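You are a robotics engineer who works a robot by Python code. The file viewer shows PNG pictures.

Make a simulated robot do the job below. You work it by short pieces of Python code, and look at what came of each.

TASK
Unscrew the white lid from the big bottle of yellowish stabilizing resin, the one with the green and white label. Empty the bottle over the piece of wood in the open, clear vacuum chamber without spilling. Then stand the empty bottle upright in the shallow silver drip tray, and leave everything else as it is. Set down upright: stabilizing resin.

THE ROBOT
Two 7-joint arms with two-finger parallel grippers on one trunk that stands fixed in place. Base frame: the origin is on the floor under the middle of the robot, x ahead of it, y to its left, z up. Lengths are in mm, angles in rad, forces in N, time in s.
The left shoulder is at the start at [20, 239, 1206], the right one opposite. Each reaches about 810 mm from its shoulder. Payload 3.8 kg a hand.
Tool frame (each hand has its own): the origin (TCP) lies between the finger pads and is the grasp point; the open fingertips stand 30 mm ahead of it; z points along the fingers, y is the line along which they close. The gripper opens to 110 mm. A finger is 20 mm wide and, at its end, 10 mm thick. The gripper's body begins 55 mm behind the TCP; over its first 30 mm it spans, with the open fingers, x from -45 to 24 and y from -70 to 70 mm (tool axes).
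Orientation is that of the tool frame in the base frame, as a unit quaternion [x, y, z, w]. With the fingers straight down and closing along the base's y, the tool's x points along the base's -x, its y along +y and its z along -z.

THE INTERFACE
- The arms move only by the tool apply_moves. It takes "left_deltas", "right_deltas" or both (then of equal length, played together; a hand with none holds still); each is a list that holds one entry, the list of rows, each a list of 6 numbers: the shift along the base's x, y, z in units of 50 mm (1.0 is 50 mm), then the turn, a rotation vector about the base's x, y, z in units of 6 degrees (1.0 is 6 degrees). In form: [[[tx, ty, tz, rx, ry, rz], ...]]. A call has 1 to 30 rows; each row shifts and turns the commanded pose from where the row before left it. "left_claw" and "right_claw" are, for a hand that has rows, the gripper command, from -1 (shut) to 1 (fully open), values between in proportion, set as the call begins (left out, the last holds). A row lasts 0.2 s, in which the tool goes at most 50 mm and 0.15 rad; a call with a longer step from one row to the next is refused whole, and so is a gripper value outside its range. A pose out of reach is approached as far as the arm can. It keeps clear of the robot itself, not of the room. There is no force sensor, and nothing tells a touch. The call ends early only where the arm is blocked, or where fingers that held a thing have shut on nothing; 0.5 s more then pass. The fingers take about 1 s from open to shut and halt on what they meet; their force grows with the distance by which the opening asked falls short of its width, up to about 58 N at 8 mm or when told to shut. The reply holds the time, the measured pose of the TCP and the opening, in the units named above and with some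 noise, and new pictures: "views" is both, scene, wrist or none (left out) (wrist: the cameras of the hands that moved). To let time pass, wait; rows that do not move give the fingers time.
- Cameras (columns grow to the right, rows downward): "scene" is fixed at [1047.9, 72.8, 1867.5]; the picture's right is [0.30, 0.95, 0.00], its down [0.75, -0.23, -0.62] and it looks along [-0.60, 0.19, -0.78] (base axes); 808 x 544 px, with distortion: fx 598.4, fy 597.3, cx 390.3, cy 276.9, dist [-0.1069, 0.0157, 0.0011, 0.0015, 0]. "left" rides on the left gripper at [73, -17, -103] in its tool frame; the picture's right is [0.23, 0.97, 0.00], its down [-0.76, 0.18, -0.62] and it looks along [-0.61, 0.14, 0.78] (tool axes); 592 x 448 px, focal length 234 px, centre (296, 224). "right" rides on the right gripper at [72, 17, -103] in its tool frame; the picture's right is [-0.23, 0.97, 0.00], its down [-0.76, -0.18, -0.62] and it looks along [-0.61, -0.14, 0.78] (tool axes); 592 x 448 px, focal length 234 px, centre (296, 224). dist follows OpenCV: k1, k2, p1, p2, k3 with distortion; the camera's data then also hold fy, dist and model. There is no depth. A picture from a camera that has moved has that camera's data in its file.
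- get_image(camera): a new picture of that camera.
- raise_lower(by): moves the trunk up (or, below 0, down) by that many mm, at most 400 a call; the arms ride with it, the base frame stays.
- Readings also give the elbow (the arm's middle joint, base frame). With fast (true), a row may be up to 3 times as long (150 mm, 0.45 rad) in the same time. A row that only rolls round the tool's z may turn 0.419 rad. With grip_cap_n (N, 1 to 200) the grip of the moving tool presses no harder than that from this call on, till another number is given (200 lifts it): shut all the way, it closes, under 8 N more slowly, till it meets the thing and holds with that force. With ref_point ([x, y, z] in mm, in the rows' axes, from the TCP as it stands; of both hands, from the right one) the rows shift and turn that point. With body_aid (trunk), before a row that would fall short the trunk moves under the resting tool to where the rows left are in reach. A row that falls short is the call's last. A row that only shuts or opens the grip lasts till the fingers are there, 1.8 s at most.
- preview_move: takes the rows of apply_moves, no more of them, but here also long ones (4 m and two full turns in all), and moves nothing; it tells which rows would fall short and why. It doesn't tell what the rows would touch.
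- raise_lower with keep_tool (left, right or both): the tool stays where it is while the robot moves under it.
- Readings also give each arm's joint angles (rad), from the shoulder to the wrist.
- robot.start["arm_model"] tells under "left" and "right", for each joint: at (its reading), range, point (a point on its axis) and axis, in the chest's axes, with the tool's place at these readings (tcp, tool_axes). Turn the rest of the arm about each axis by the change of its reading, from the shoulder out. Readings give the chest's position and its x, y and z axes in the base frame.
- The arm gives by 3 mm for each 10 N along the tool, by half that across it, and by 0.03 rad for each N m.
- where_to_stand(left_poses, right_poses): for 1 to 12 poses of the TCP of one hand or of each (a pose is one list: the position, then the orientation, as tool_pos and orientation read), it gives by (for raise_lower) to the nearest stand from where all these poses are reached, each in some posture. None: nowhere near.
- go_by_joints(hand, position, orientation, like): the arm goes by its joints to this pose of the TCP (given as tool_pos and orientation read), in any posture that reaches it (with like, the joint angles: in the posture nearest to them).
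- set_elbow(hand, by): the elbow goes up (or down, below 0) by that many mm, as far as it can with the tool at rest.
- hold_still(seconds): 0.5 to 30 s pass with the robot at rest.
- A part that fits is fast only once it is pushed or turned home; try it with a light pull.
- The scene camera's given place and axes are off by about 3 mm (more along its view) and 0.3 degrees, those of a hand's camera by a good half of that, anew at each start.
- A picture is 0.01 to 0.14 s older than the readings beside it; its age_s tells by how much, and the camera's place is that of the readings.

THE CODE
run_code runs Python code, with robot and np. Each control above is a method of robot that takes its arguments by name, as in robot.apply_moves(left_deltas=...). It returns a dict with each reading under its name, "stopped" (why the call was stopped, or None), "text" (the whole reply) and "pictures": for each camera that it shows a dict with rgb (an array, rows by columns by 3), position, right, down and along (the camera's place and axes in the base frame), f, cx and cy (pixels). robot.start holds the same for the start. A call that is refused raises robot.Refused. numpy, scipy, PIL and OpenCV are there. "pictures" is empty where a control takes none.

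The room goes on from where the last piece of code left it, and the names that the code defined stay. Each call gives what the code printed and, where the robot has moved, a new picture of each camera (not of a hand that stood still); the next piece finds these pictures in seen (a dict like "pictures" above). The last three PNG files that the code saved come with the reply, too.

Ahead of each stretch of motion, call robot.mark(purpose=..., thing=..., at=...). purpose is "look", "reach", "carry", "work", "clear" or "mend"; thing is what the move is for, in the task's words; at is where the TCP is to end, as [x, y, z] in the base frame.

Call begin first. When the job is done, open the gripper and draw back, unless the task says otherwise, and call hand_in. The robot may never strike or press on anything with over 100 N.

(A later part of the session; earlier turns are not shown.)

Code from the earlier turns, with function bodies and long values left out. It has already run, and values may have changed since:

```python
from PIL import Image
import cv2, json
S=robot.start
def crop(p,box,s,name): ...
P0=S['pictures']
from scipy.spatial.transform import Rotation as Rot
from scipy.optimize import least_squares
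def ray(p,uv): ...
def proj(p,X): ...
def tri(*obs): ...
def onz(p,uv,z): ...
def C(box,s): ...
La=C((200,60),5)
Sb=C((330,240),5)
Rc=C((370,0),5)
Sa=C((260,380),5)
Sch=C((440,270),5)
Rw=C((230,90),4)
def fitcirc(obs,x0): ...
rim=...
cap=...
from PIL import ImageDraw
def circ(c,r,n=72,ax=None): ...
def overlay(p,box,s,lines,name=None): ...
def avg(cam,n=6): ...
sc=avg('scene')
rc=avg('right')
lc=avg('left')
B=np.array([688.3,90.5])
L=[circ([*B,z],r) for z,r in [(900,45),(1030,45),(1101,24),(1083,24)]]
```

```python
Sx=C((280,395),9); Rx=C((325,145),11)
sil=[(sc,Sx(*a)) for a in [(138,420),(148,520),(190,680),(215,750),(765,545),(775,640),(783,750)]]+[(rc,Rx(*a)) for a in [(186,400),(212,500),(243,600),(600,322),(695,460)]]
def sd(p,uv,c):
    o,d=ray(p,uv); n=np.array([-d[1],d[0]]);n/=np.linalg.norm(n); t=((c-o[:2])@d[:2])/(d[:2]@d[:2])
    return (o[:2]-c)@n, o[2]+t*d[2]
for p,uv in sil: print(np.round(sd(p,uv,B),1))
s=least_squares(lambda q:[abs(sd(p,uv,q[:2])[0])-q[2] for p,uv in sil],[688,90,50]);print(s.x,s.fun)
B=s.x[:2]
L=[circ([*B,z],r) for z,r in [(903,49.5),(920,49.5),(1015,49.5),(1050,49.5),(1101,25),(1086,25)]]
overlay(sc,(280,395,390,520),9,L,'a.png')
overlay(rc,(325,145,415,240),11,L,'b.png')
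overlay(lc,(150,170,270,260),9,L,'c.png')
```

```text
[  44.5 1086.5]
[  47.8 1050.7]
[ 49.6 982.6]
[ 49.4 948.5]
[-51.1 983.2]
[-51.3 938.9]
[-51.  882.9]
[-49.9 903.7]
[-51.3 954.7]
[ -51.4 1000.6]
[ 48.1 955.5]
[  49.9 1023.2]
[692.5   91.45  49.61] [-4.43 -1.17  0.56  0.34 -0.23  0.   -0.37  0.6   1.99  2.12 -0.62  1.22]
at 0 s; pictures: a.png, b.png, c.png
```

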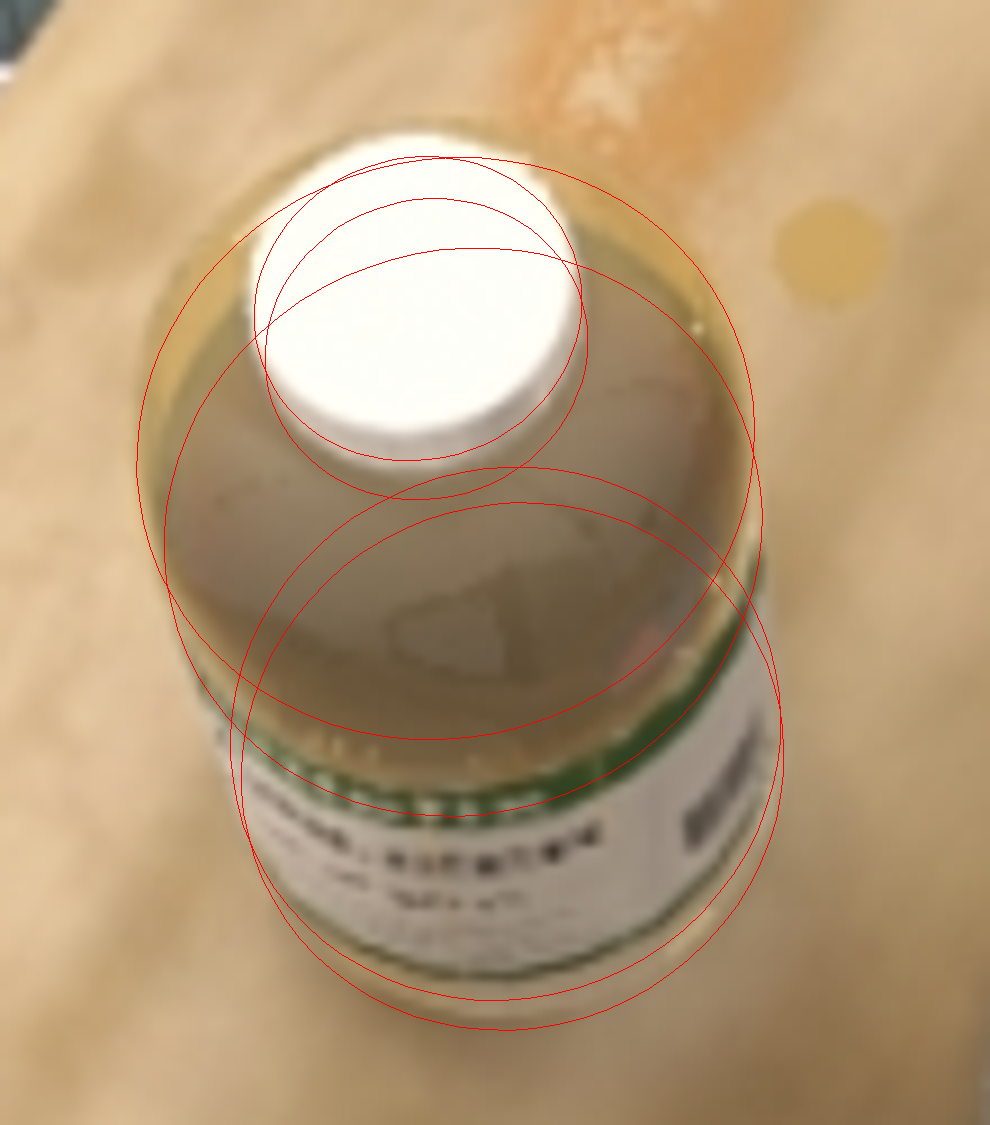

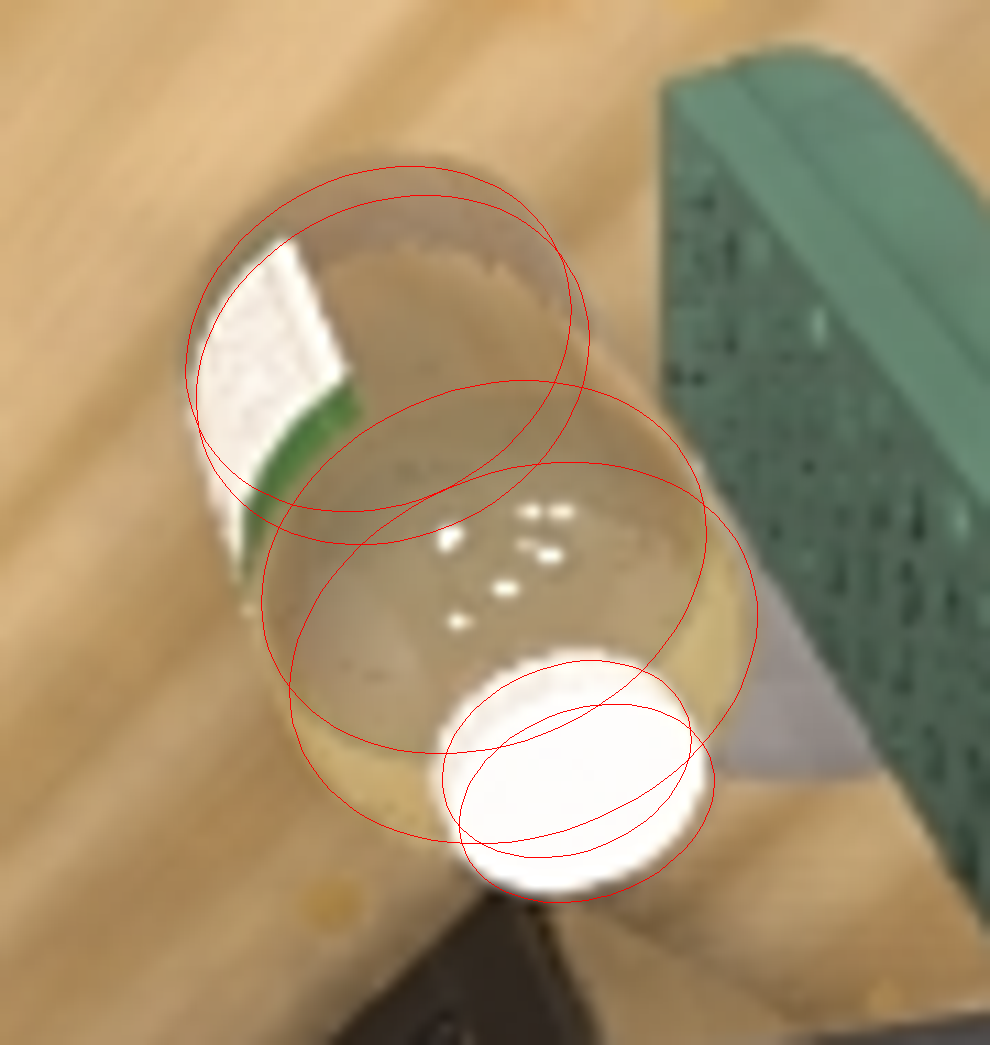

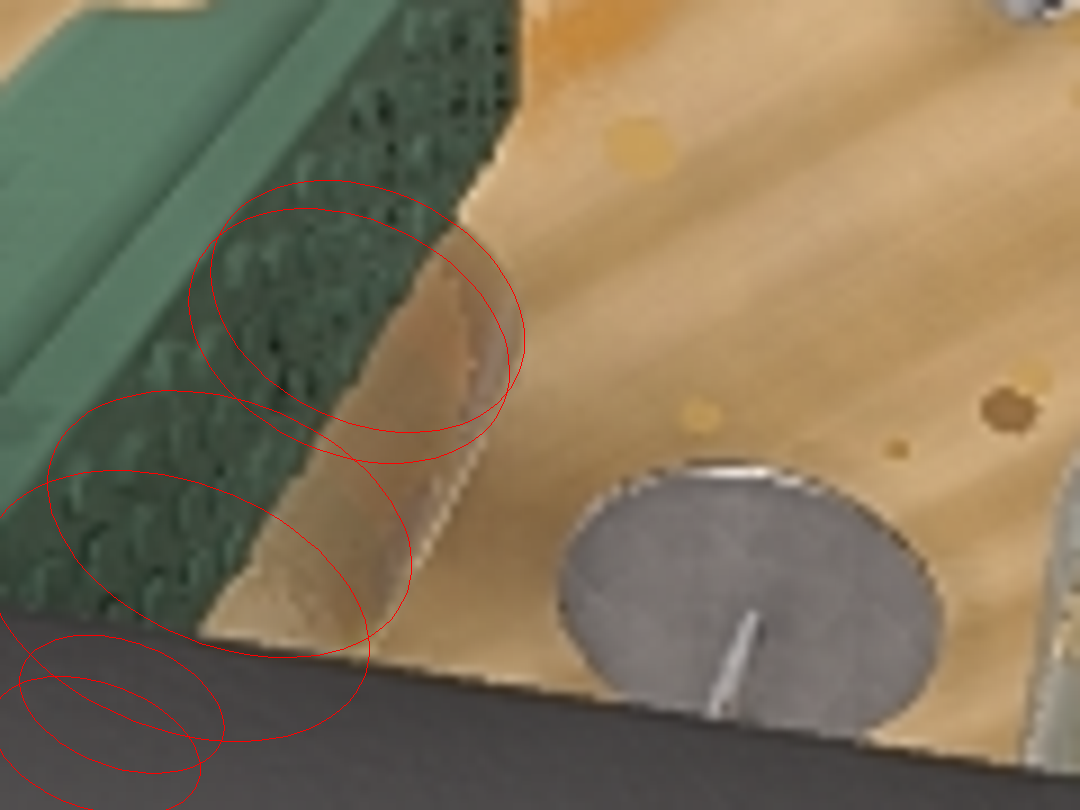

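```python
B=np.array([688.3,90.5]); CH=np.array([719.7,412.8]); TR=np.array([418.,307.])
AM=S['arm_model']
def fk(h,q,chest=np.array([0,0,1207.])):
    m=AM[h];R=np.eye(3);t=np.zeros(3);pts=[];axs=[]
    for i in range(7):
        a=np.array(m['axis'][i]);a=a/np.linalg.norm(a);p=np.array(m['point'][i])
        pts.append(R@p+t+chest);axs.append(R@a)
        Ri=Rot.from_rotvec(a*(q[i]-m['at'][i])).as_matrix()
        t=R@(p-Ri@p)+t;R=R@Ri
    return R@np.array(m['tcp'])+t+chest,R@np.array(m['tool_axes']).T,np.array(pts),np.array(axs)
def side(psi,tilt=0):
    c,s=np.cos(np.radians(psi)),np.sin(np.radians(psi))
    z=np.array([c,s,0]);x=np.array([0,0,1.]);y=np.cross(z,x)
    return Rot.from_rotvec(-z*np.radians(tilt))*Rot.from_matrix(np.stack([x,y,z],1))
def down(yaw): return Rot.from_euler('z',yaw,degrees=True)*Rot.from_quat([0,1,0,0])
def ik(h,p,R,q0,chest=np.array([0,0,1207.]),w=0.5):
    lo,hi=np.array(AM[h]['range']).T
    def res(q):
        t,M,pts,_=fk(h,q,chest)
        return np.r_[t-p,300*(Rot.from_matrix(M)*R.inv()).as_rotvec(),w*(q-q0)]
    s=least_squares(res,np.clip(q0,lo+1e-3,hi-1e-3),bounds=(lo,hi))
    return s.x,np.linalg.norm(s.fun[:6])
rng=np.random.default_rng(0)
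lo,hi=np.array(AM['left']['range']).T
for name,p,R in [('grasp',[*B,995],side(-20)),('hold',[500,110,1020],side(-35)),('pour0',[761,300,1170],side(20,60)),('pour1',[730,385,1230],side(20,170)),('tray',[*TR,997],side(0))]:
    print(name)
    sols=[]
    for k in range(25):
        q,e=ik('left',np.array(p,float),R,rng.uniform(lo,hi))
        if e<1: sols.append((q,fk('left',q)[2][3]))
    for q,el in sorted(sols,key=lambda a:a[1][2])[::2]: print('  ',q,el)
for e in (0.035,0.1,0.2,0.3,0.4,0.5,0.6):
    q=np.array(S['right_joint angles']);q[3]=e;pts=fk('right',q)[2];print(e,np.linalg.norm(pts[5]-pts[1]))
print('post',tri((sc,Sa(903,510)),(dict(position=np.array([800.,222,0]),right=np.array([1.,0,0]),down=np.array([0,1.,0]),along=np.array([0,0,1.]),f=1,cx=0,cy=0),(0,0))))
```

```text
grasp
   [ 0.59  0.   -0.28  1.23 -2.67  0.24 -0.3 ] [223.25 231.22 955.1 ]
   [ 0.61  0.07 -0.39  1.23 -2.86  0.22 -0.  ] [228.09 249.26 959.19]
   [ 0.6  -0.4   0.34  1.23  0.78 -0.53  1.88] [213.25 121.89 975.04]
   [ 0.69  0.2  -0.63  1.23  2.86  0.22  0.8 ] [241.61 286.38 975.81]
   [ 0.71  0.22 -0.67  1.23 -0.36 -0.22 -2.23] [244.15 291.97 979.51]
   [ 1.19  0.43 -1.62  1.23 -0.77 -0.58 -0.99] [ 302.59  347.79 1092.61]
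hold
   [ 0.14  0.3  -0.29  2.04 -2.42  0.52 -0.3 ] [ 91.12 327.55 903.87]
   [ 0.12 -0.4   0.23  2.04 -2.3   1.09 -1.05] [ 83.62 118.94 913.05]
   [ 0.27  0.58 -0.55  2.04 -2.86  0.36  0.37] [119.39 401.12 945.09]
   [ 0.27  0.58 -0.55  2.04 -2.86  0.36  0.37] [119.39 401.13 945.1 ]
   [ 0.81  0.89 -1.28  2.04  2.45  0.5   1.73] [ 188.65  471.43 1057.79]
   [ 1.25  0.9  -1.82  2.04 -0.85 -0.71 -1.04] [ 229.99  472.69 1129.42]
   [ 1.43  0.85 -2.03  2.04  2.28  0.8   2.23] [ 247.33  464.55 1160.33]
   [ 1.81  0.59 -2.57  2.04 -0.83 -1.12 -0.58] [ 294.43  405.53 1248.37]
pour0
   [ 0.99  0.02 -0.04  1.07  2.49  0.61  1.66] [ 306.25  242.91 1055.8 ]
   [ 1.    0.1  -0.2   1.07  2.54  0.67  1.78] [ 306.62  266.37 1058.98]
   [ 1.07  0.27 -0.52  1.07  2.65  0.77  2.03] [ 308.1   309.36 1077.23]
   [ 1.11 -0.34  0.67  1.07  2.44  0.34  0.95] [ 307.9   147.22 1090.6 ]
   [ 1.14  0.36 -0.74  1.07 -0.4  -0.82 -0.96] [ 309.52  332.75 1096.68]
   [ 1.17 -0.4   0.83  1.07  2.51  0.29  0.74] [ 308.81  132.98 1105.94]
   [ 1.26  0.45 -1.05  1.07  2.86  0.87  2.38] [ 311.78  355.16 1128.58]
   [ 1.47  0.5  -1.5   1.07 -0.11 -0.91 -0.5 ] [ 315.18  368.88 1179.24]
   [ 1.84 -0.4   2.31  1.07  0.73 -0.41  1.31] [ 319.52  132.88 1269.38]
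pour1
   [ 1.01  0.16  0.04  1.25 -0.3  -0.72  0.1 ] [ 305.22  290.52 1062.79]
   [ 1.01  0.22 -0.05  1.25  2.86  0.74 -2.94] [ 302.5   307.83 1064.7 ]
   [ 1.04  0.38 -0.3   1.25 -0.23 -0.79  0.44] [ 295.57  349.3  1077.89]
   [ 1.18 -0.26  0.73  1.25 -0.32 -0.57 -0.67] [ 320.89  176.12 1105.24]
   [ 1.54  0.74 -1.44  1.25  0.03 -0.85  1.27] [ 276.96  435.72 1202.93]
   [ 1.84 -0.4   1.98  1.25  0.08 -0.45 -2.2 ] [ 319.33  137.75 1277.8 ]
   [-1.15  2.5   0.87  1.25  0.19 -0.81  1.79] [ 276.16  413.49 1300.21]
   [ 2.11 -0.18  2.57  1.25 -2.86  0.52  0.16] [ 307.26  196.24 1350.15]
tray
   [-0.27 -0.08  0.3   2.32  0.62 -0.55  2.61] [-37.83 222.99 888.84]
   [-0.22 -0.21  0.38  2.32 -2.41  0.65 -0.74] [-22.5  182.79 890.97]
   [-0.32  0.12  0.19  2.32  0.34 -0.45  3.  ] [-51.77 282.5  894.33]
   [-0.32  0.15  0.18  2.32 -2.86  0.44 -0.05] [-53.26 293.58 896.43]
   [-0.12 -0.4   0.53  2.32  0.84 -0.81  2.16] [  8.64 126.48 903.56]
   [-0.12 -0.4   0.52  2.32 -2.3   0.81 -0.98] [  8.66 126.47 903.56]
   [-0.34  0.31  0.1   2.32 -0.02 -0.42 -2.81] [-55.85 338.55 908.47]
   [-0.04  1.17 -0.63  2.32 -0.87 -0.94 -1.38] [  38.22  528.34 1063.28]
   [ 0.93  1.31 -1.73  2.32  2.27  1.22  2.02] [ 106.82  542.47 1135.8 ]
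0.035 620.8999905346965
0.1 622.1417160908684
0.2 622.7707789719886
0.3 621.8456763135462
0.4 619.3687313015107
0.5 615.3461645453576
0.6 609.7880793563766
post (array([ 799.7 ,  221.49, 1071.35]), [0.6, 0.6])
at 0 s; pictures: none, as the robot has not moved
```

```python
ST=dict(S)
CMD={h:(np.array(S[h+'_tool_pos']),Rot.from_quat(S[h+'_orientation'])) for h in('left','right')}
def rows_from(start,poses):
    p,R=start;out=[]
    for p2,R2 in poses:
        out.append([*((np.array(p2,float)-p)/50),*np.degrees((R2*R.inv()).as_rotvec())/6]);p,R=np.array(p2,float),R2
    return [[[float(v) for v in r] for r in out]]
def ease(n):
    t=np.arange(1,n+1)/n; return 0.5*t+0.5*(3*t*t-2*t**3)
def seg(a,b,n,rv=None,s=None):
    rv=(b[1]*a[1].inv()).as_rotvec() if rv is None else np.array(rv)
    return [(np.array(a[0])+(np.array(b[0])-np.array(a[0]))*u,Rot.from_rotvec(rv*u)*a[1]) for u in (ease(n) if s is None else s)]
def hd(psi): return np.array([np.cos(np.radians(psi)),np.sin(np.radians(psi)),0])
pre=(np.array([*B,1030])-135*hd(-22),side(-22))
print(pre[0])
rv=(pre[1]*CMD['left'][1].inv()).as_rotvec();print(rv,np.linalg.norm(rv))
for r in (rv,rv-2*np.pi*rv/np.linalg.norm(rv)):
    r_=robot.preview_move(left_deltas=rows_from(CMD['left'],seg(CMD['left'],pre,28,r)));print(r_['text'])
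q0=np.array(S['left_joint angles'])
for like in ([1.1,0.7,-1.6,1.7,-0.8,-0.6,-1.0],[0.7,0.6,-1.0,1.7,-0.6,-0.4,-1.6]):
    q1,e=ik('left',*pre,np.array(like));print(q1,e)
    for u in np.linspace(0,1,11):
        t,M,pts,_=fk('left',q0+(q1-q0)*u);print(t,M[:,2],'wr',pts[5],'el',pts[3])
print('gauge',tri((sc,Sch(692,290)),(lc,La(722,1005))), tri((sc,Sch(668,305)),(lc,La(700,962))))
print([onz(sc,Sch(752,165),z) for z in (1110,1130,1150)])
```

```text
[ 563.13  141.07 1030.  ]
[-2.01  0.39  2.01] 2.8706502927641497
left hand would fall short: row 20, 21, 22, 23, 24, 25, 26, 27, 28 (row 20: joint 1 at its end (1 is at the shoulder); short by 17.0 mm and 0.105 rad; another posture of the arm reaches the last pose; with body_aid the robot looks for a place from which the rows are in reach)
left hand would fall short: row 15, 16, 17, 18, 19, 20, 21, 22, 23, 24, 25, 26, 27, 28 (row 15: joint 2, 7 at its end (1 is at the shoulder); short by 22.0 mm and 0.157 rad; another posture of the arm reaches the last pose; with body_aid the robot looks for a place from which the rows are in reach)
[ 1.18  0.84 -1.64  1.9  -0.64 -0.77 -1.21] 0.0009491446475567828
[ 319.27  320.67 1376.47] [ 0.  0. -1.] wr [ 319.11  320.57 1566.47] el [  76.43  448.33 1447.27]
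[ 349.42  367.4  1347.92] [ 0.19 -0.23 -0.95] wr [ 313.1   411.71 1529.07] el [  48.    487.   1412.99]
[ 381.51  408.44 1313.52] [ 0.39 -0.41 -0.83] wr [ 308.22  485.82 1470.81] el [  28.86  518.78 1369.34]
[ 415.87  437.64 1272.35] [ 0.56 -0.51 -0.65] wr [ 310.12  534.87 1396.71] el [  21.27  542.32 1319.66]
[ 452.65  449.04 1225.88] [ 0.69 -0.55 -0.47] wr [ 321.66  553.82 1315.11] el [  26.37  556.7  1267.98]
[ 490.6   438.31 1177.74] [ 0.78 -0.54 -0.3 ] wr [ 341.87  541.49 1235.5 ] el [  43.99  561.47 1218.53]
[ 526.51  404.23 1132.54] [ 0.84 -0.51 -0.18] wr [ 366.26  500.65 1166.03] el [  72.66  556.67 1175.29]
[ 555.6   349.52 1094.28] [ 0.88 -0.46 -0.09] wr [ 388.22  437.72 1111.64] el [ 109.87  542.87 1141.52]
[ 572.92  280.86 1064.94] [ 0.9  -0.43 -0.04] wr [ 401.21  361.77 1073.14] el [ 152.37  521.   1119.47]
[ 575.34  207.84 1044.14] [ 0.92 -0.4  -0.02] wr [ 400.96  283.2  1047.63] el [ 196.58  492.33 1110.22]
[ 563.13  141.07 1030.  ] [ 0.93 -0.37  0.  ] wr [ 386.94  212.17 1030.09] el [ 239.    458.24 1113.7 ]
[ 0.71  0.76 -1.04  1.9  -0.49 -0.58 -1.7 ] 0.0007726564187661536
[ 319.27  320.67 1376.47] [ 0.  0. -1.] wr [ 319.11  320.57 1566.47] el [  76.43  448.33 1447.27]
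[ 349.11  355.62 1346.8 ] [ 0.16 -0.25 -0.95] wr [ 318.68  403.96 1528.01] el [  56.61  487.67 1410.82]
[ 380.83  384.99 1315.  ] [ 0.33 -0.46 -0.83] wr [ 318.49  471.95 1472.01] el [  42.81  519.66 1366.43]
[ 413.99  406.57 1279.99] [ 0.48 -0.59 -0.64] wr [ 321.9   518.92 1402.45] el [  36.57  543.11 1316.29]
[ 448.09  417.32 1241.28] [ 0.62 -0.65 -0.44] wr [ 330.83  540.99 1325.29] el [  38.79  557.12 1263.05]
[ 482.24  413.79 1199.48] [ 0.72 -0.65 -0.25] wr [ 345.28  536.43 1247.48] el [  49.69  561.19 1209.57]
[ 514.75  392.94 1156.46] [ 0.8 -0.6 -0.1] wr [ 363.23  505.93 1175.85] el [  68.78  555.2  1158.71]
[ 542.92  353.14 1115.17] [ 0.85 -0.52 -0.  ] wr [ 380.97  452.5  1116.03] el [  94.87  539.46 1113.09]
[ 563.01  295.09 1078.85] [ 0.89 -0.45  0.04] wr [ 393.82  381.22 1071.56] el [ 126.21  514.64 1074.89]
[ 570.91  222.32 1050.09] [ 0.91 -0.4   0.04] wr [ 397.05  298.65 1043.45] el [ 160.64  481.76 1045.71]
[ 563.13  141.07 1030.  ] [ 0.93 -0.37  0.  ] wr [ 386.94  212.17 1030.09] el [ 195.76  442.1  1026.45]
gauge (array([ 636.86,  515.49, 1084.2 ]), [3.0, 3.0]) (array([ 631.  ,  509.81, 1065.31]), [2.2, 2.2])
[array([ 614.34,  539.03, 1110.  ]), array([ 625.79,  526.72, 1130.  ]), array([ 637.24,  514.41, 1150.  ])]
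at 0 s; pictures: scene
```

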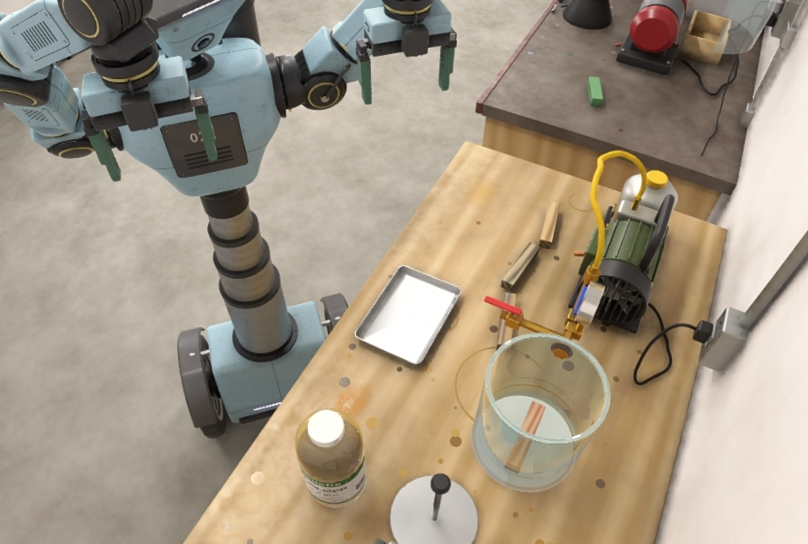

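```python
def sidep(psi,pitch): 
    R=side(psi); return R*Rot.from_euler('y',-pitch,degrees=True)
print(sidep(-22,20).as_matrix())
for p,pitch,like in (([490,175,1190],10,[1.5,0.9,-1.6,1.9,-0.6,-0.7,-1.2]),([500,170,1190],0,[1.1,0.9,-1.1,1.9,-0.4,-0.7,-1.6]),([470,180,1170],0,[1.1,0.9,-1.1,1.9,-0.4,-0.7,-1.6])):
    q1,e=ik('left',np.array(p,float),sidep(-22,pitch),np.array(like));print(q1,e)
    for u in np.linspace(0,1,11):
        t,M,pts,_=fk('left',q0+(q1-q0)*u);print(t,M[:,2],'wr',pts[5],'el',pts[3],round(np.linalg.norm(t-[542,391,1090])))
```

```text
[[ 0.32 -0.37  0.87]
 [-0.13 -0.93 -0.35]
 [ 0.94  0.   -0.34]]
[ 1.82  1.1  -1.79  2.34  0.25 -0.84 -1.63] 0.0025307441463447706
[ 319.27  320.67 1376.47] [ 0.  0. -1.] wr [ 319.11  320.57 1566.47] el [  76.43  448.33 1447.27] 370
[ 329.19  343.45 1360.99] [ 0.18 -0.27 -0.94] wr [ 294.63  395.46 1540.43] el [  34.53  481.63 1420.65] 348
[ 345.19  359.14 1349.47] [ 0.37 -0.51 -0.78] wr [ 275.57  456.23 1497.21] el [   4.62  510.24 1382.8 ] 327
[ 366.77  368.06 1341.8 ] [ 0.52 -0.67 -0.53] wr [ 267.7   495.54 1441.96] el [ -10.3   533.14 1338.4 ] 308
[ 393.03  369.53 1335.55] [ 0.63 -0.73 -0.25] wr [ 273.21  509.08 1383.17] el [  -9.02  549.58 1293.  ] 288
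[ 422.73  360.82 1327.31] [ 0.7  -0.71 -0.01] wr [ 289.58  496.34 1329.75] el [   7.66  559.14 1252.29] 267
[ 453.32  338.28 1314.23] [ 0.75 -0.64  0.14] wr [ 310.42  460.73 1288.01] el [  37.    561.8  1221.28] 247
[ 480.08  300.54 1294.6 ] [ 0.8  -0.57  0.18] wr [ 327.91  408.9  1259.9 ] el [  74.78  557.88 1203.73] 232
[ 497.07  252.14 1267.17] [ 0.85 -0.51  0.13] wr [ 335.79  349.62 1242.97] el [ 115.86  548.   1201.66] 230
[ 500.16  204.86 1231.45] [ 0.89 -0.46 -0.  ] wr [ 331.45  292.23 1232.3 ] el [ 154.91  533.   1215.27] 237
[ 490.  175. 1190.] [ 0.91 -0.37 -0.17] wr [ 316.5   245.01 1223.08] el [ 187.    513.82 1243.07] 244
[ 1.2   1.06 -1.21  2.31  0.02 -0.84 -1.77] 0.0012485766847987064
[ 319.27  320.67 1376.47] [ 0.  0. -1.] wr [ 319.11  320.57 1566.47] el [  76.43  448.33 1447.27] 370
[ 337.76  336.78 1355.26] [ 0.17 -0.26 -0.95] wr [ 305.76  386.98 1535.7 ] el [  46.98  481.59 1419.48] 339
[ 359.78  346.93 1339.7 ] [ 0.34 -0.49 -0.8 ] wr [ 295.52  440.51 1492.05] el [  25.58  510.   1383.74] 312
[ 384.39  352.44 1329.05] [ 0.49 -0.65 -0.58] wr [ 291.51  476.42 1439.06] el [  14.12  532.74 1342.59] 289
[ 410.6   353.75 1320.71] [ 0.61 -0.73 -0.32] wr [ 295.13  491.6  1382.08] el [  13.67  549.13 1299.07] 268
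[ 437.52  349.42 1311.15] [ 0.69 -0.71 -0.08] wr [ 305.51  485.14 1327.06] el [  24.41  558.74 1256.42] 248
[ 463.94  336.28 1297.35] [ 0.76 -0.64  0.1 ] wr [ 319.52  458.4  1279.24] el [  45.56  561.37 1217.86] 228
[ 487.48  310.9  1277.86] [ 0.81 -0.55  0.19] wr [ 332.59  414.92 1241.96] el [  75.49  557.09 1186.19] 211
[ 504.22  271.99 1252.82] [ 0.86 -0.46  0.19] wr [ 339.88  359.96 1216.04] el [ 111.87  546.21 1163.64] 205
[ 509.49  222.44 1223.18] [ 0.9  -0.41  0.12] wr [ 337.54  299.84 1199.87] el [ 151.89  529.25 1151.64] 217
[ 500.  170. 1190.] [ 0.93 -0.37  0.  ] wr [ 323.81  241.1  1190.09] el [ 192.56  506.91 1150.76] 246
[ 1.1   1.14 -1.2   2.42 -0.08 -0.85 -1.71] 0.001084008748991877
[ 319.27  320.67 1376.47] [ 0.  0. -1.] wr [ 319.11  320.57 1566.47] el [  76.43  448.33 1447.27] 370
[ 338.81  335.27 1350.73] [ 0.16 -0.24 -0.96] wr [ 308.68  381.78 1532.47] el [  49.03  479.85 1421.18] 335
[ 360.79  343.47 1329.83] [ 0.32 -0.46 -0.83] wr [ 300.15  431.12 1487.12] el [  28.47  507.13 1387.96] 304
[ 384.34  346.13 1313.67] [ 0.47 -0.62 -0.63] wr [ 295.89  464.15 1433.45] el [  16.35  529.42 1349.64] 277
[ 408.4   343.89 1300.62] [ 0.59 -0.71 -0.4 ] wr [ 296.96  478.01 1376.07] el [  13.69  546.12 1308.66] 254
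[ 431.85  336.37 1287.95] [ 0.68 -0.71 -0.17] wr [ 302.67  471.91 1320.25] el [  20.8   556.82 1267.67] 233
[ 453.38  321.92 1272.9 ] [ 0.75 -0.66  0.01] wr [ 310.57  447.22 1270.72] el [  37.27  561.33 1229.35] 215
[ 471.    298.45 1253.59] [ 0.81 -0.57  0.12] wr [ 317.02  407.39 1230.73] el [  61.98  559.64 1196.15] 201
[ 481.8   265.05 1229.54] [ 0.86 -0.49  0.15] wr [ 318.15  357.42 1201.48] el [  93.25  552.   1170.12] 197
[ 482.33  223.69 1201.29] [ 0.9  -0.42  0.1 ] wr [ 310.88  303.29 1182.08] el [ 128.96  538.81 1152.73] 210
[ 470.  180. 1170.] [ 0.93 -0.37  0.  ] wr [ 293.81  251.1  1170.09] el [ 166.74  520.62 1144.85] 237
at 0 s; pictures: none, as the robot has not moved
```

```python
def upd(r):
    global ST
    ST={**ST,**r}
    print(r['text'])
    return r
def meas(h): return (np.array(ST[h+'_tool_pos']),Rot.from_quat(ST[h+'_orientation']))
p=np.array([505,164.5,1150.]);R=side(-22)
q1,e=ik('left',p,R,np.array([1.2,1.0,-1.35,2.25,-0.1,-0.8,-1.6]));print(q1,e)
print(min(np.linalg.norm(fk('left',q0+(q1-q0)*u)[0]-[542,391,1090]) for u in np.linspace(0,1,41)))
robot.mark(purpose='reach',thing='bottle of stabilizing resin',at=[685,92,995])
r=upd(robot.go_by_joints(hand='left',position=p.tolist(),orientation=R.as_quat().tolist(),like=q1.tolist()))
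CMD['left']=(p,R)
```

```text
[ 1.19  1.05 -1.35  2.28 -0.17 -0.82 -1.63] 0.00013713098618697161
165.70679431609648
t: 4.1
left_tool_pos: [504.6, 163.5, 1150.8]
left_orientation: [0.694, -0.134, 0.695, 0.134]
left_opening: 110.1
left_joint angles: [1.173, 1.042, -1.321, 2.279, -0.166, -0.827, -1.644]
left_elbow: [197.8, 501.5, 1142.1]
right_tool_pos: [419.5, -33.2, 1410.7]
right_orientation: [0.0, 1.0, 0.001, 0.0]
right_opening: 109.9
right_joint angles: [2.47, -0.009, -1.897, 0.759, -0.707, 2.009, -2.328]
right_elbow: [228.3, -209.6, 1452.3]
trunk travel left (down, up): [-303.0, 267.0]
chest position: [-0.6, 0.5, 1207.4]
chest axes: [[1.0, 0.0, 0.0001], [0.0, 1.0, -0.0001], [-0.0001, 0.0001, 1.0]]
at 4 s; pictures: scene, left
```

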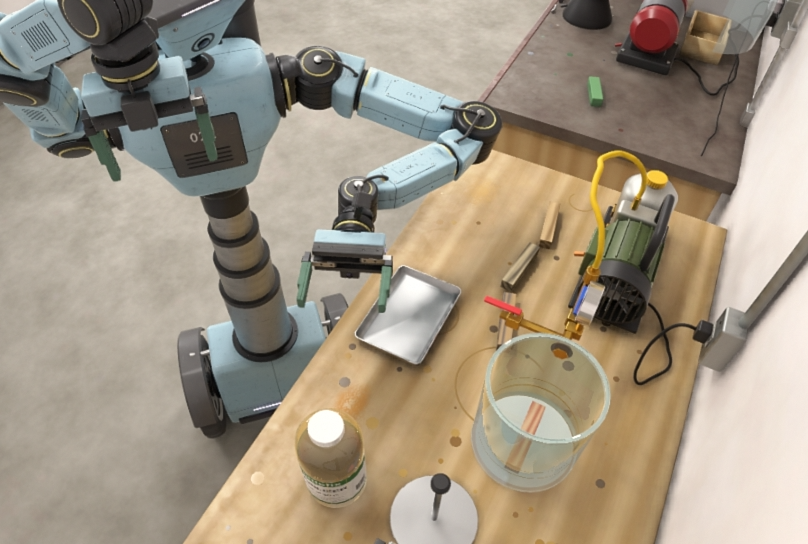

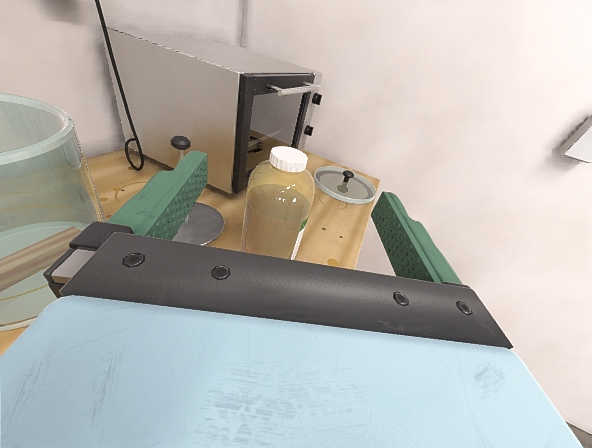

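```python
l1=avg('left')
L=[circ([*B,z],r) for z,r in [(950,50),(1030,48),(1050,50),(1101,25),(1086,25)]]
overlay(l1,(225,135,335,270),9,L,'a.png')
overlay(l1,(225,135,335,270),9,[],'b.png')
overlay(l1,(0,60,240,340),4,[circ([*CH,1097],91),circ([*CH,900],91),circ([800,222,1071],14),circ([800,222,905],70)],'c.png')
```

```text
at 4 s; pictures: a.png, b.png, c.png
```

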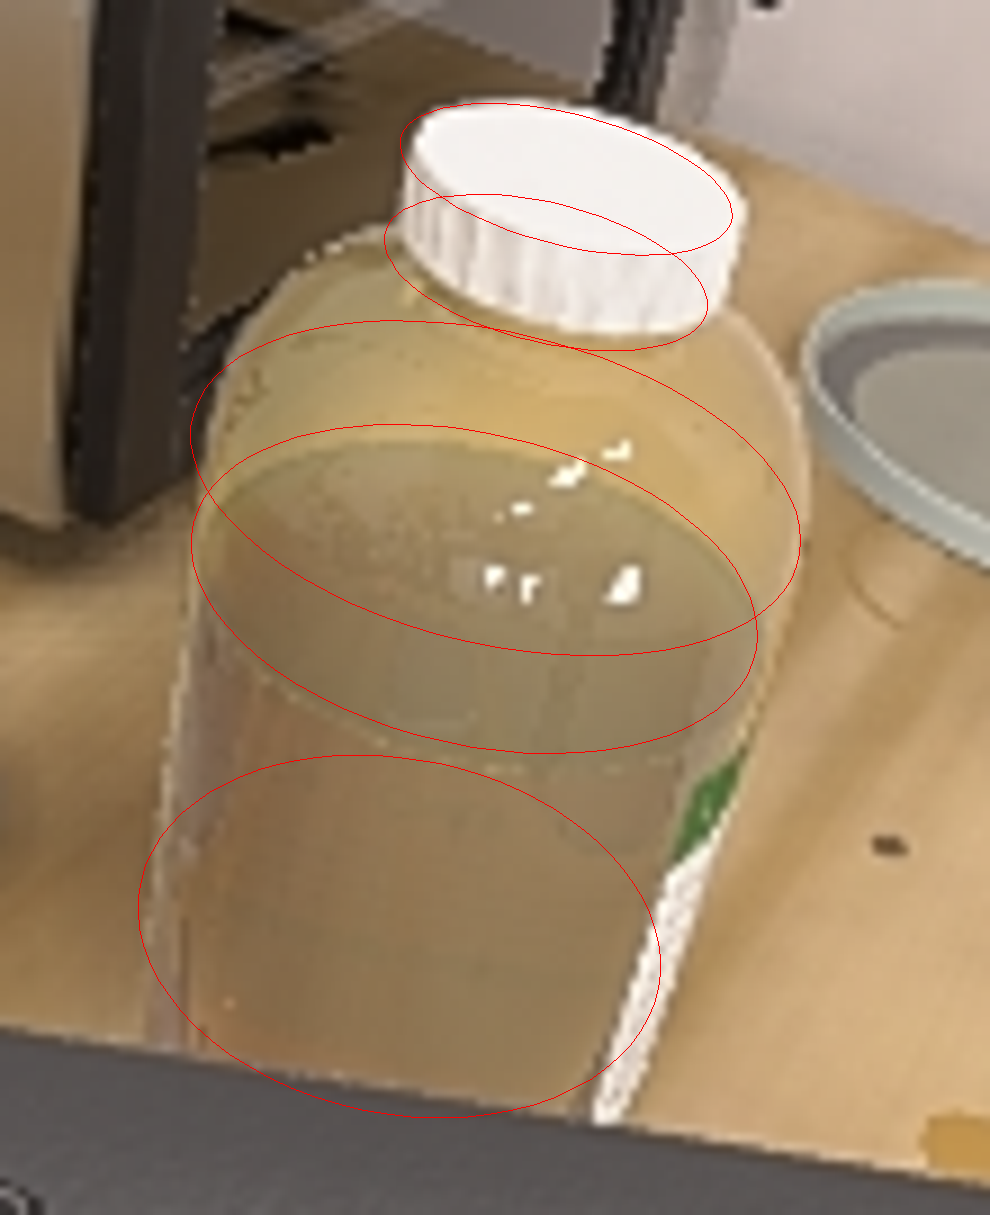

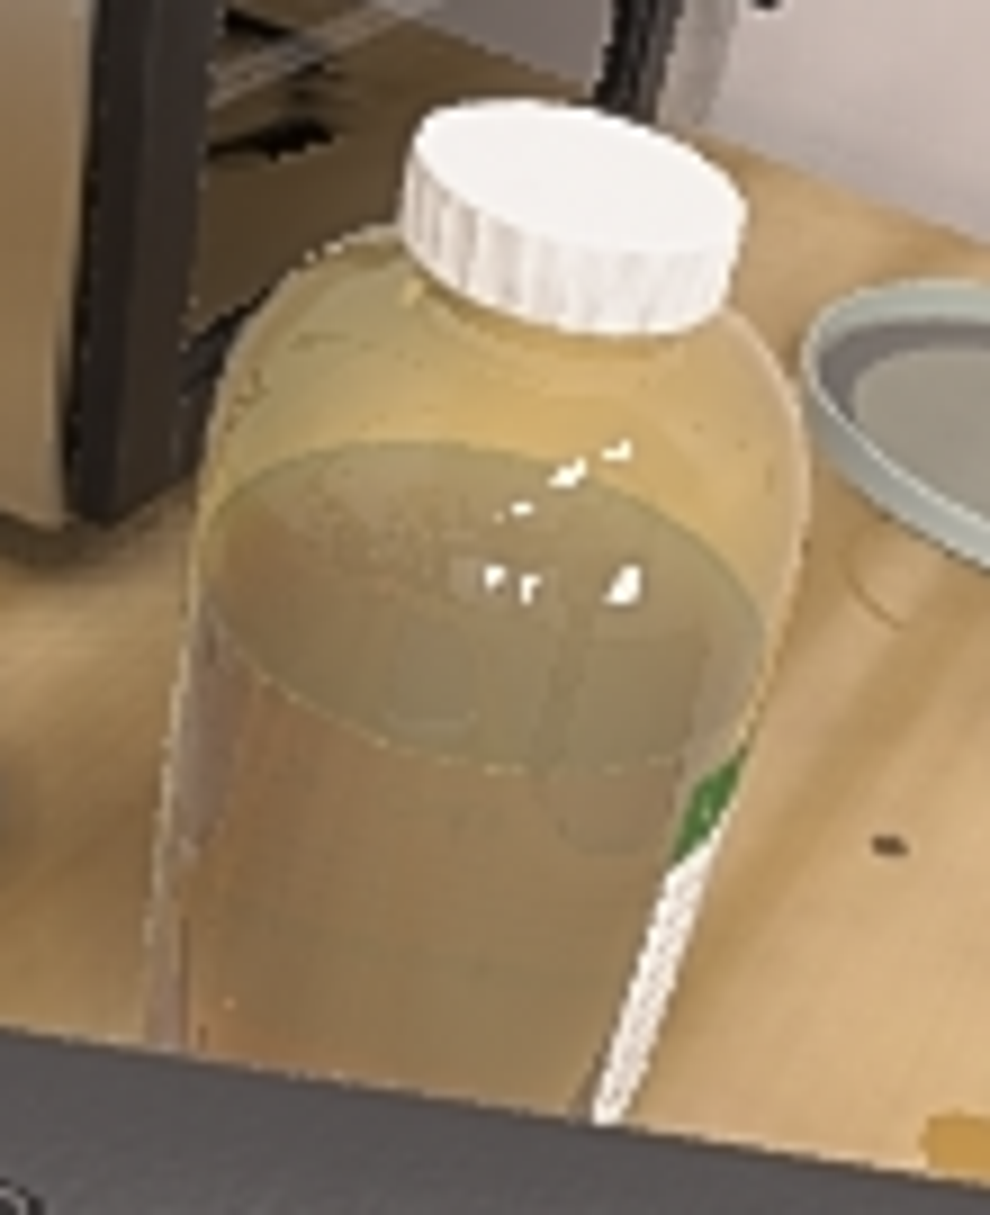

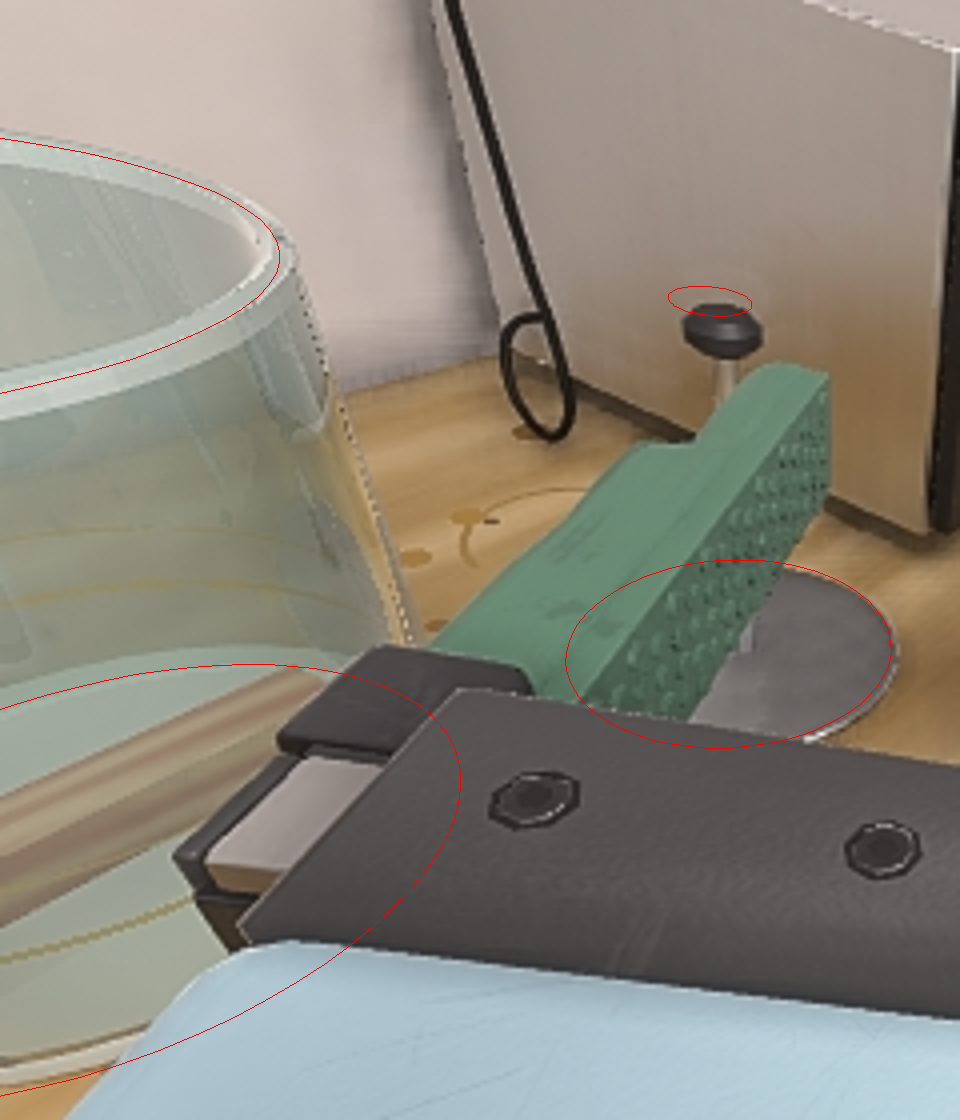

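```python
B=np.array([687.8,89.3])
def brief(r):
    global ST
    ST={**ST,**r}
    print('t',r['t'],'stopped',r['stopped'])
    for h in('left','right'): print(h,r[h+'_tool_pos'],r[h+'_orientation'],'open',r[h+'_opening'],'q',r[h+'_joint angles'],'el',r[h+'_elbow'])
    print('chest',r['chest position'])
    if r['stopped']: print(r['text'])
    return r
def move(left=None,right=None,preview=False,**kw):
    a={}
    if left: a['left_deltas']=rows_from(CMD['left'],left)
    if right: a['right_deltas']=rows_from(CMD['right'],right)
    if preview:
        r=robot.preview_move(**a);print(r['text']);return r
    r=robot.apply_moves(**a,**kw)
    if left: CMD['left']=(np.array(left[-1][0],float),left[-1][1])
    if right: CMD['right']=(np.array(right[-1][0],float),right[-1][1])
    return brief(r)
def bez(P,s):
    from math import comb
    P=np.array(P,float);n=len(P)-1
    return [sum(comb(n,k)*(1-u)**(n-k)*u**k*P[k] for k in range(n+1)) for u in s]
G=np.array([*B,995.]);R=side(-22)
path=[(p,R) for p in bez([CMD['left'][0],G-170*hd(-22)+[0,0,10],G-95*hd(-22)],ease(8))]
r=move(left=path+[(G-3*hd(-22),R)],preview=True)
if 'would fall short' not in r['text']:
    move(left=path)
    l2=avg('left')
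    L=[circ([*B,z],r) for z,r in [(950,50),(995,50),(1027,48)]]
    overlay(l2,(140,0,460,290),4,L,'a.png')
```

```text
every row is in reach
t 6.1 stopped None
left [600.1, 124.1, 995.8] [0.694, -0.134, 0.695, 0.133] open 110.1 q [0.89, 0.682, -1.292, 1.682, -0.709, -0.585, -1.363] el [234.7, 418.4, 1042.6]
right [419.7, -33.4, 1410.6] [0.0, 1.0, 0.0, 0.0] open 109.9 q [2.47, -0.009, -1.897, 0.759, -0.707, 2.009, -2.328] el [228.3, -209.6, 1452.3]
chest [-0.4, 0.3, 1207.4]
at 6 s; pictures: scene, left, a.png
```

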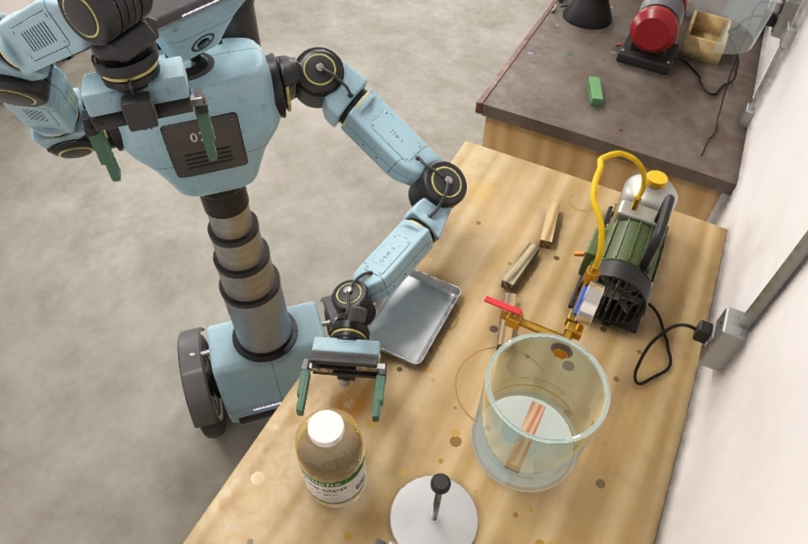

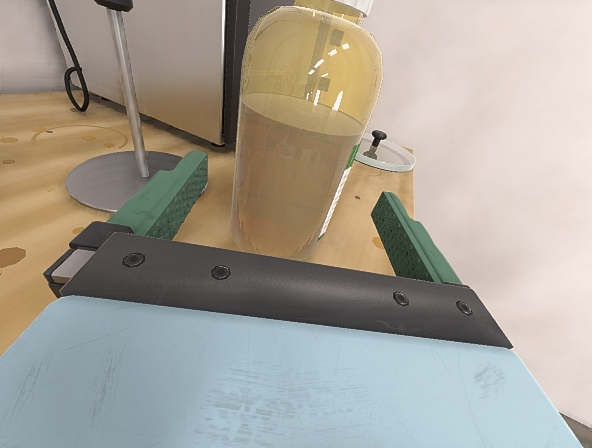

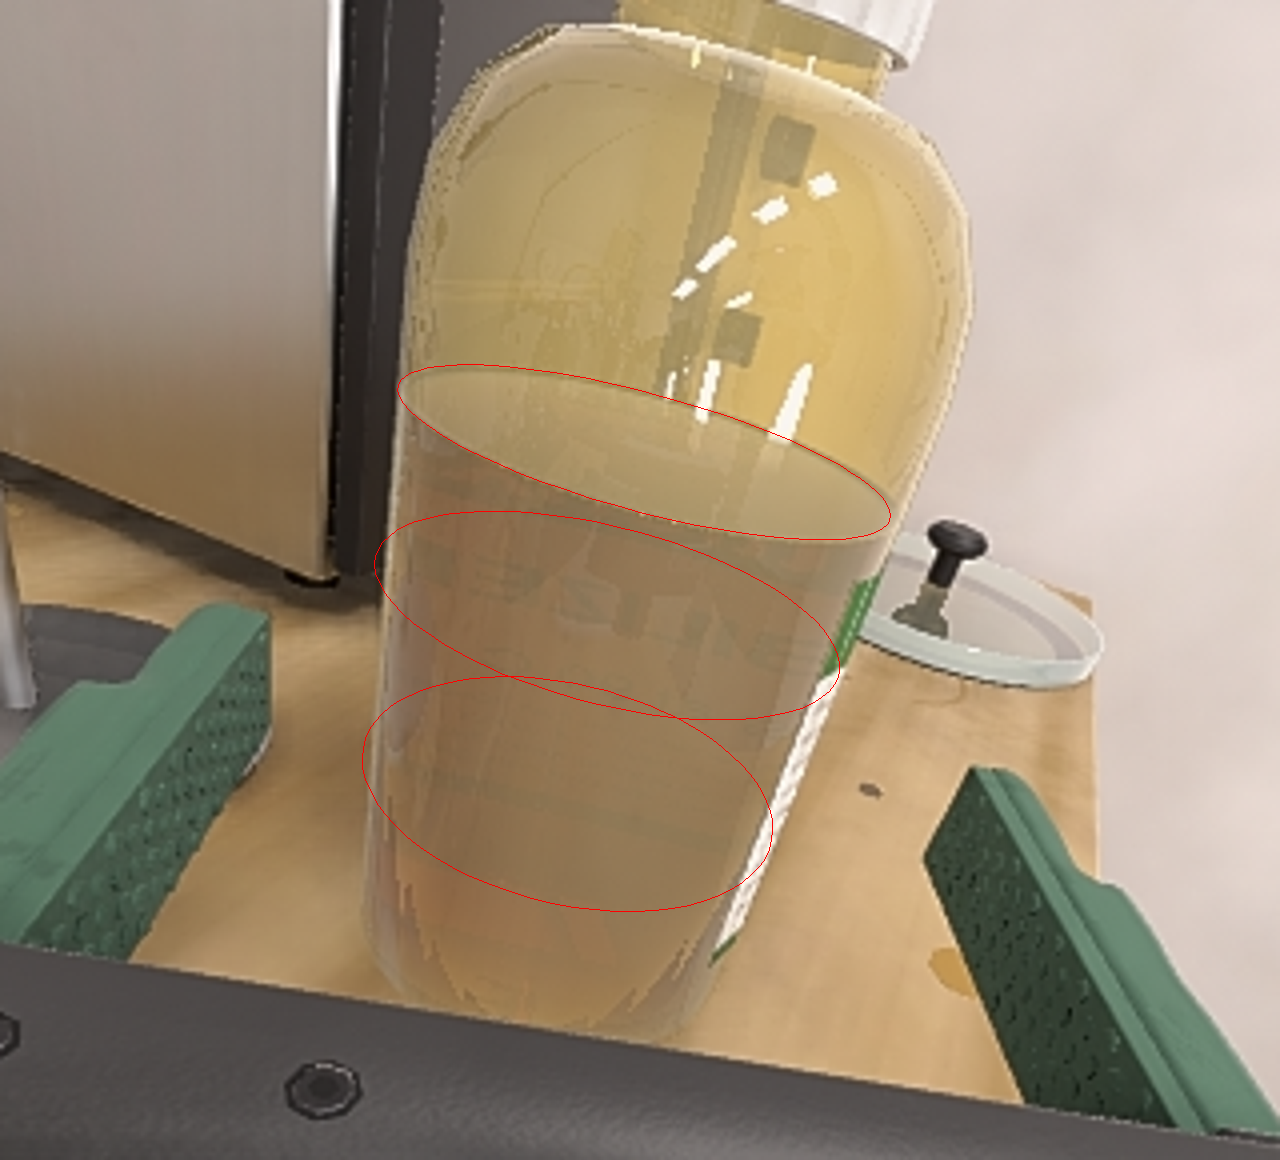

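```python
B=B+1.4*np.array([-0.375,-0.927])
G=np.array([*(B+0.6*np.array([0.375,0.927])),994.5])-3.5*hd(-22)
a=CMD['left'][0]
path=[(p,R) for p in bez([a,G-65*hd(-22),G-25*hd(-22),G],ease(6))]
move(left=path)
move(left=[(G,R)],left_claw=-1)
GRASP=meas('left')
```

```text
t 7.6 stopped None
left [685.0, 89.6, 996.4] [0.694, -0.134, 0.695, 0.134] open 110.1 q [0.991, 0.428, -1.264, 1.253, -0.799, -0.412, -1.258] el [279.2, 347.9, 1045.0]
right [419.7, -33.4, 1410.6] [0.0, 1.0, 0.0, 0.0] open 109.9 q [2.47, -0.012, -1.897, 0.752, -0.707, 2.014, -2.33] el [227.7, -208.0, 1449.6]
chest [0.0, -0.2, 1203.8]
t 8.6 stopped None
left [684.4, 90.5, 995.2] [0.693, -0.134, 0.695, 0.134] open 96.8 q [0.991, 0.428, -1.262, 1.25, -0.801, -0.408, -1.255] el [279.2, 347.9, 1045.0]
right [419.3, -33.1, 1410.7] [0.0, 1.0, 0.0, 0.0] open 109.9 q [2.47, -0.012, -1.897, 0.752, -0.707, 2.012, -2.33] el [227.7, -208.0, 1449.6]
chest [-0.3, 0.2, 1203.8]
at 9 s; pictures: scene, left
```

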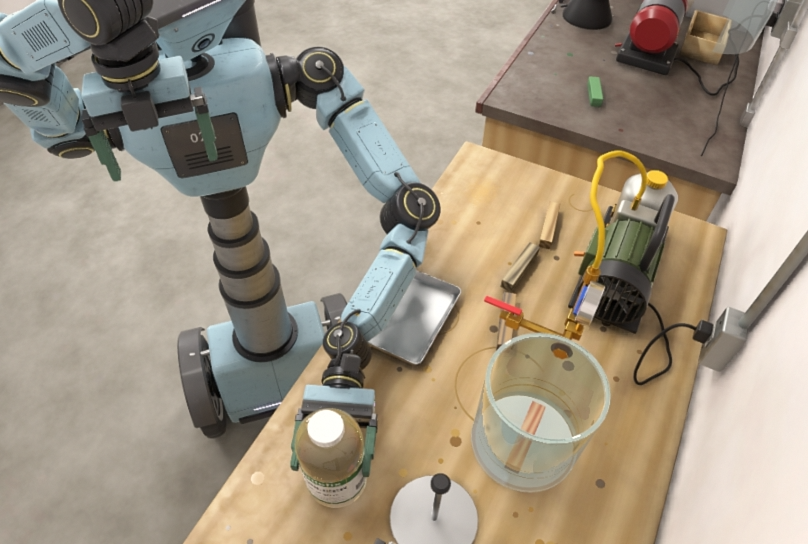

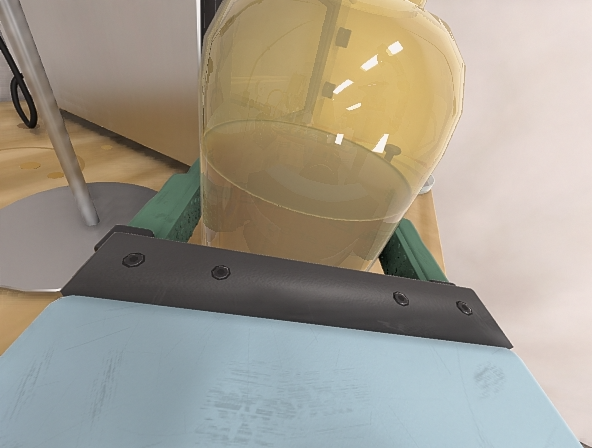

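```python
l3=avg('left'); s3=avg('scene')
H=np.array([490,115,1022.])
n=20
sL=np.r_[ease(14),np.ones(n-14)]
HL=H-3.5*hd(-35)
pl=bez([G,G+[0,0,45],HL+[40,-5,5],HL],sL)
left=[(p,side(-22-13*(3*u*u-2*u**3))) for p,u in zip(pl,sL)]
a=CMD['right'][0];b=np.array([490,115,1205.])
sR=ease(n)
right=[(p,down(-280*u)) for p,u in zip(bez([a,[470,80,1300],b],sR),sR)]
r=move(left=left,right=right,preview=True)
if 'would fall short' not in r['text']:
    robot.mark(purpose='carry',thing='bottle of stabilizing resin, to where the right hand reaches its white lid',at=HL.tolist())
    try:
        move(left=left,right=right,right_claw=0.4)
    except robot.Refused as e: print('refused',e)
```

```text
every row is in reach
refused row 2 steps farther than a row can; nothing moved
at 9 s; pictures: scene
```

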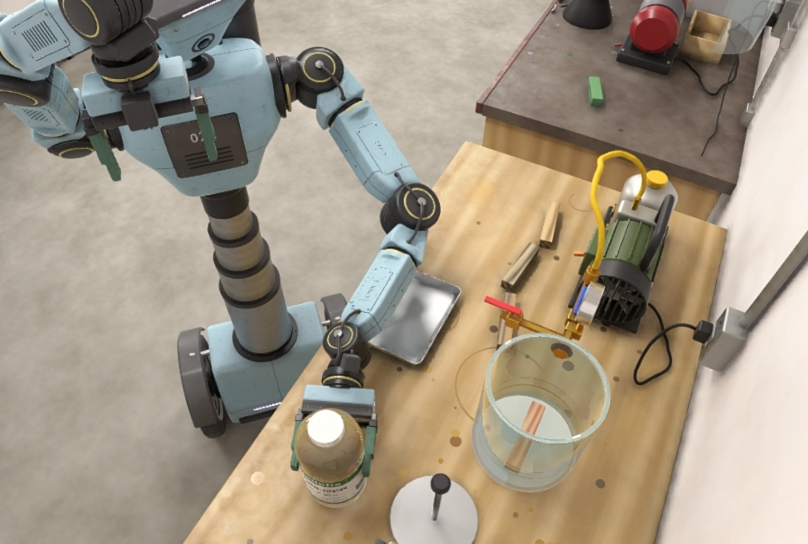

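```python
n=30
sL=np.r_[ease(22),np.ones(n-22)]
pl=bez([G,G+[0,0,45],HL+[40,-5,5],HL],sL)
left=[(p,side(-22-13*(3*u*u-2*u**3))) for p,u in zip(pl,sL)]
right=[(p,down(-8.4*(i+1))) for i,p in enumerate(bez([a,[470,80,1300],b],ease(n)))]
r=move(left=left,right=right,preview=True)
if 'would fall short' not in r['text']:
    move(left=left,right=right,right_claw=0.4)
    r4=avg('right');s4=avg('scene');l4=avg('left')
    def in_tool(X,pose): return pose[1].inv().apply(np.array(X,float)-pose[0])
    CAPT=in_tool([*B,1101],GRASP); AXT=GRASP[1].inv().apply([0,0,1])
    m=meas('left'); c=m[0]+m[1].apply(CAPT); ax=m[1].apply(AXT); print(c,ax)
    L=[circ(c,25,ax=ax),circ(c-13*ax,25,ax=ax)]
    u,v=proj(r4,c)[0].astype(int); overlay(r4,(u-70,v-70,u+70,v+70),7,L,'a.png')
    u,v=proj(s4,c)[0].astype(int); overlay(s4,(u-70,v-60,u+70,v+100),7,L,'b.png')
```

```text
right hand would fall short: row 27 (row 27: the arm would meet the robot's body; short by 4.0 mm and 0.105 rad; another posture of the arm reaches the last pose; with body_aid the robot looks for a place from which the rows are in reach)
at 9 s; pictures: scene
```

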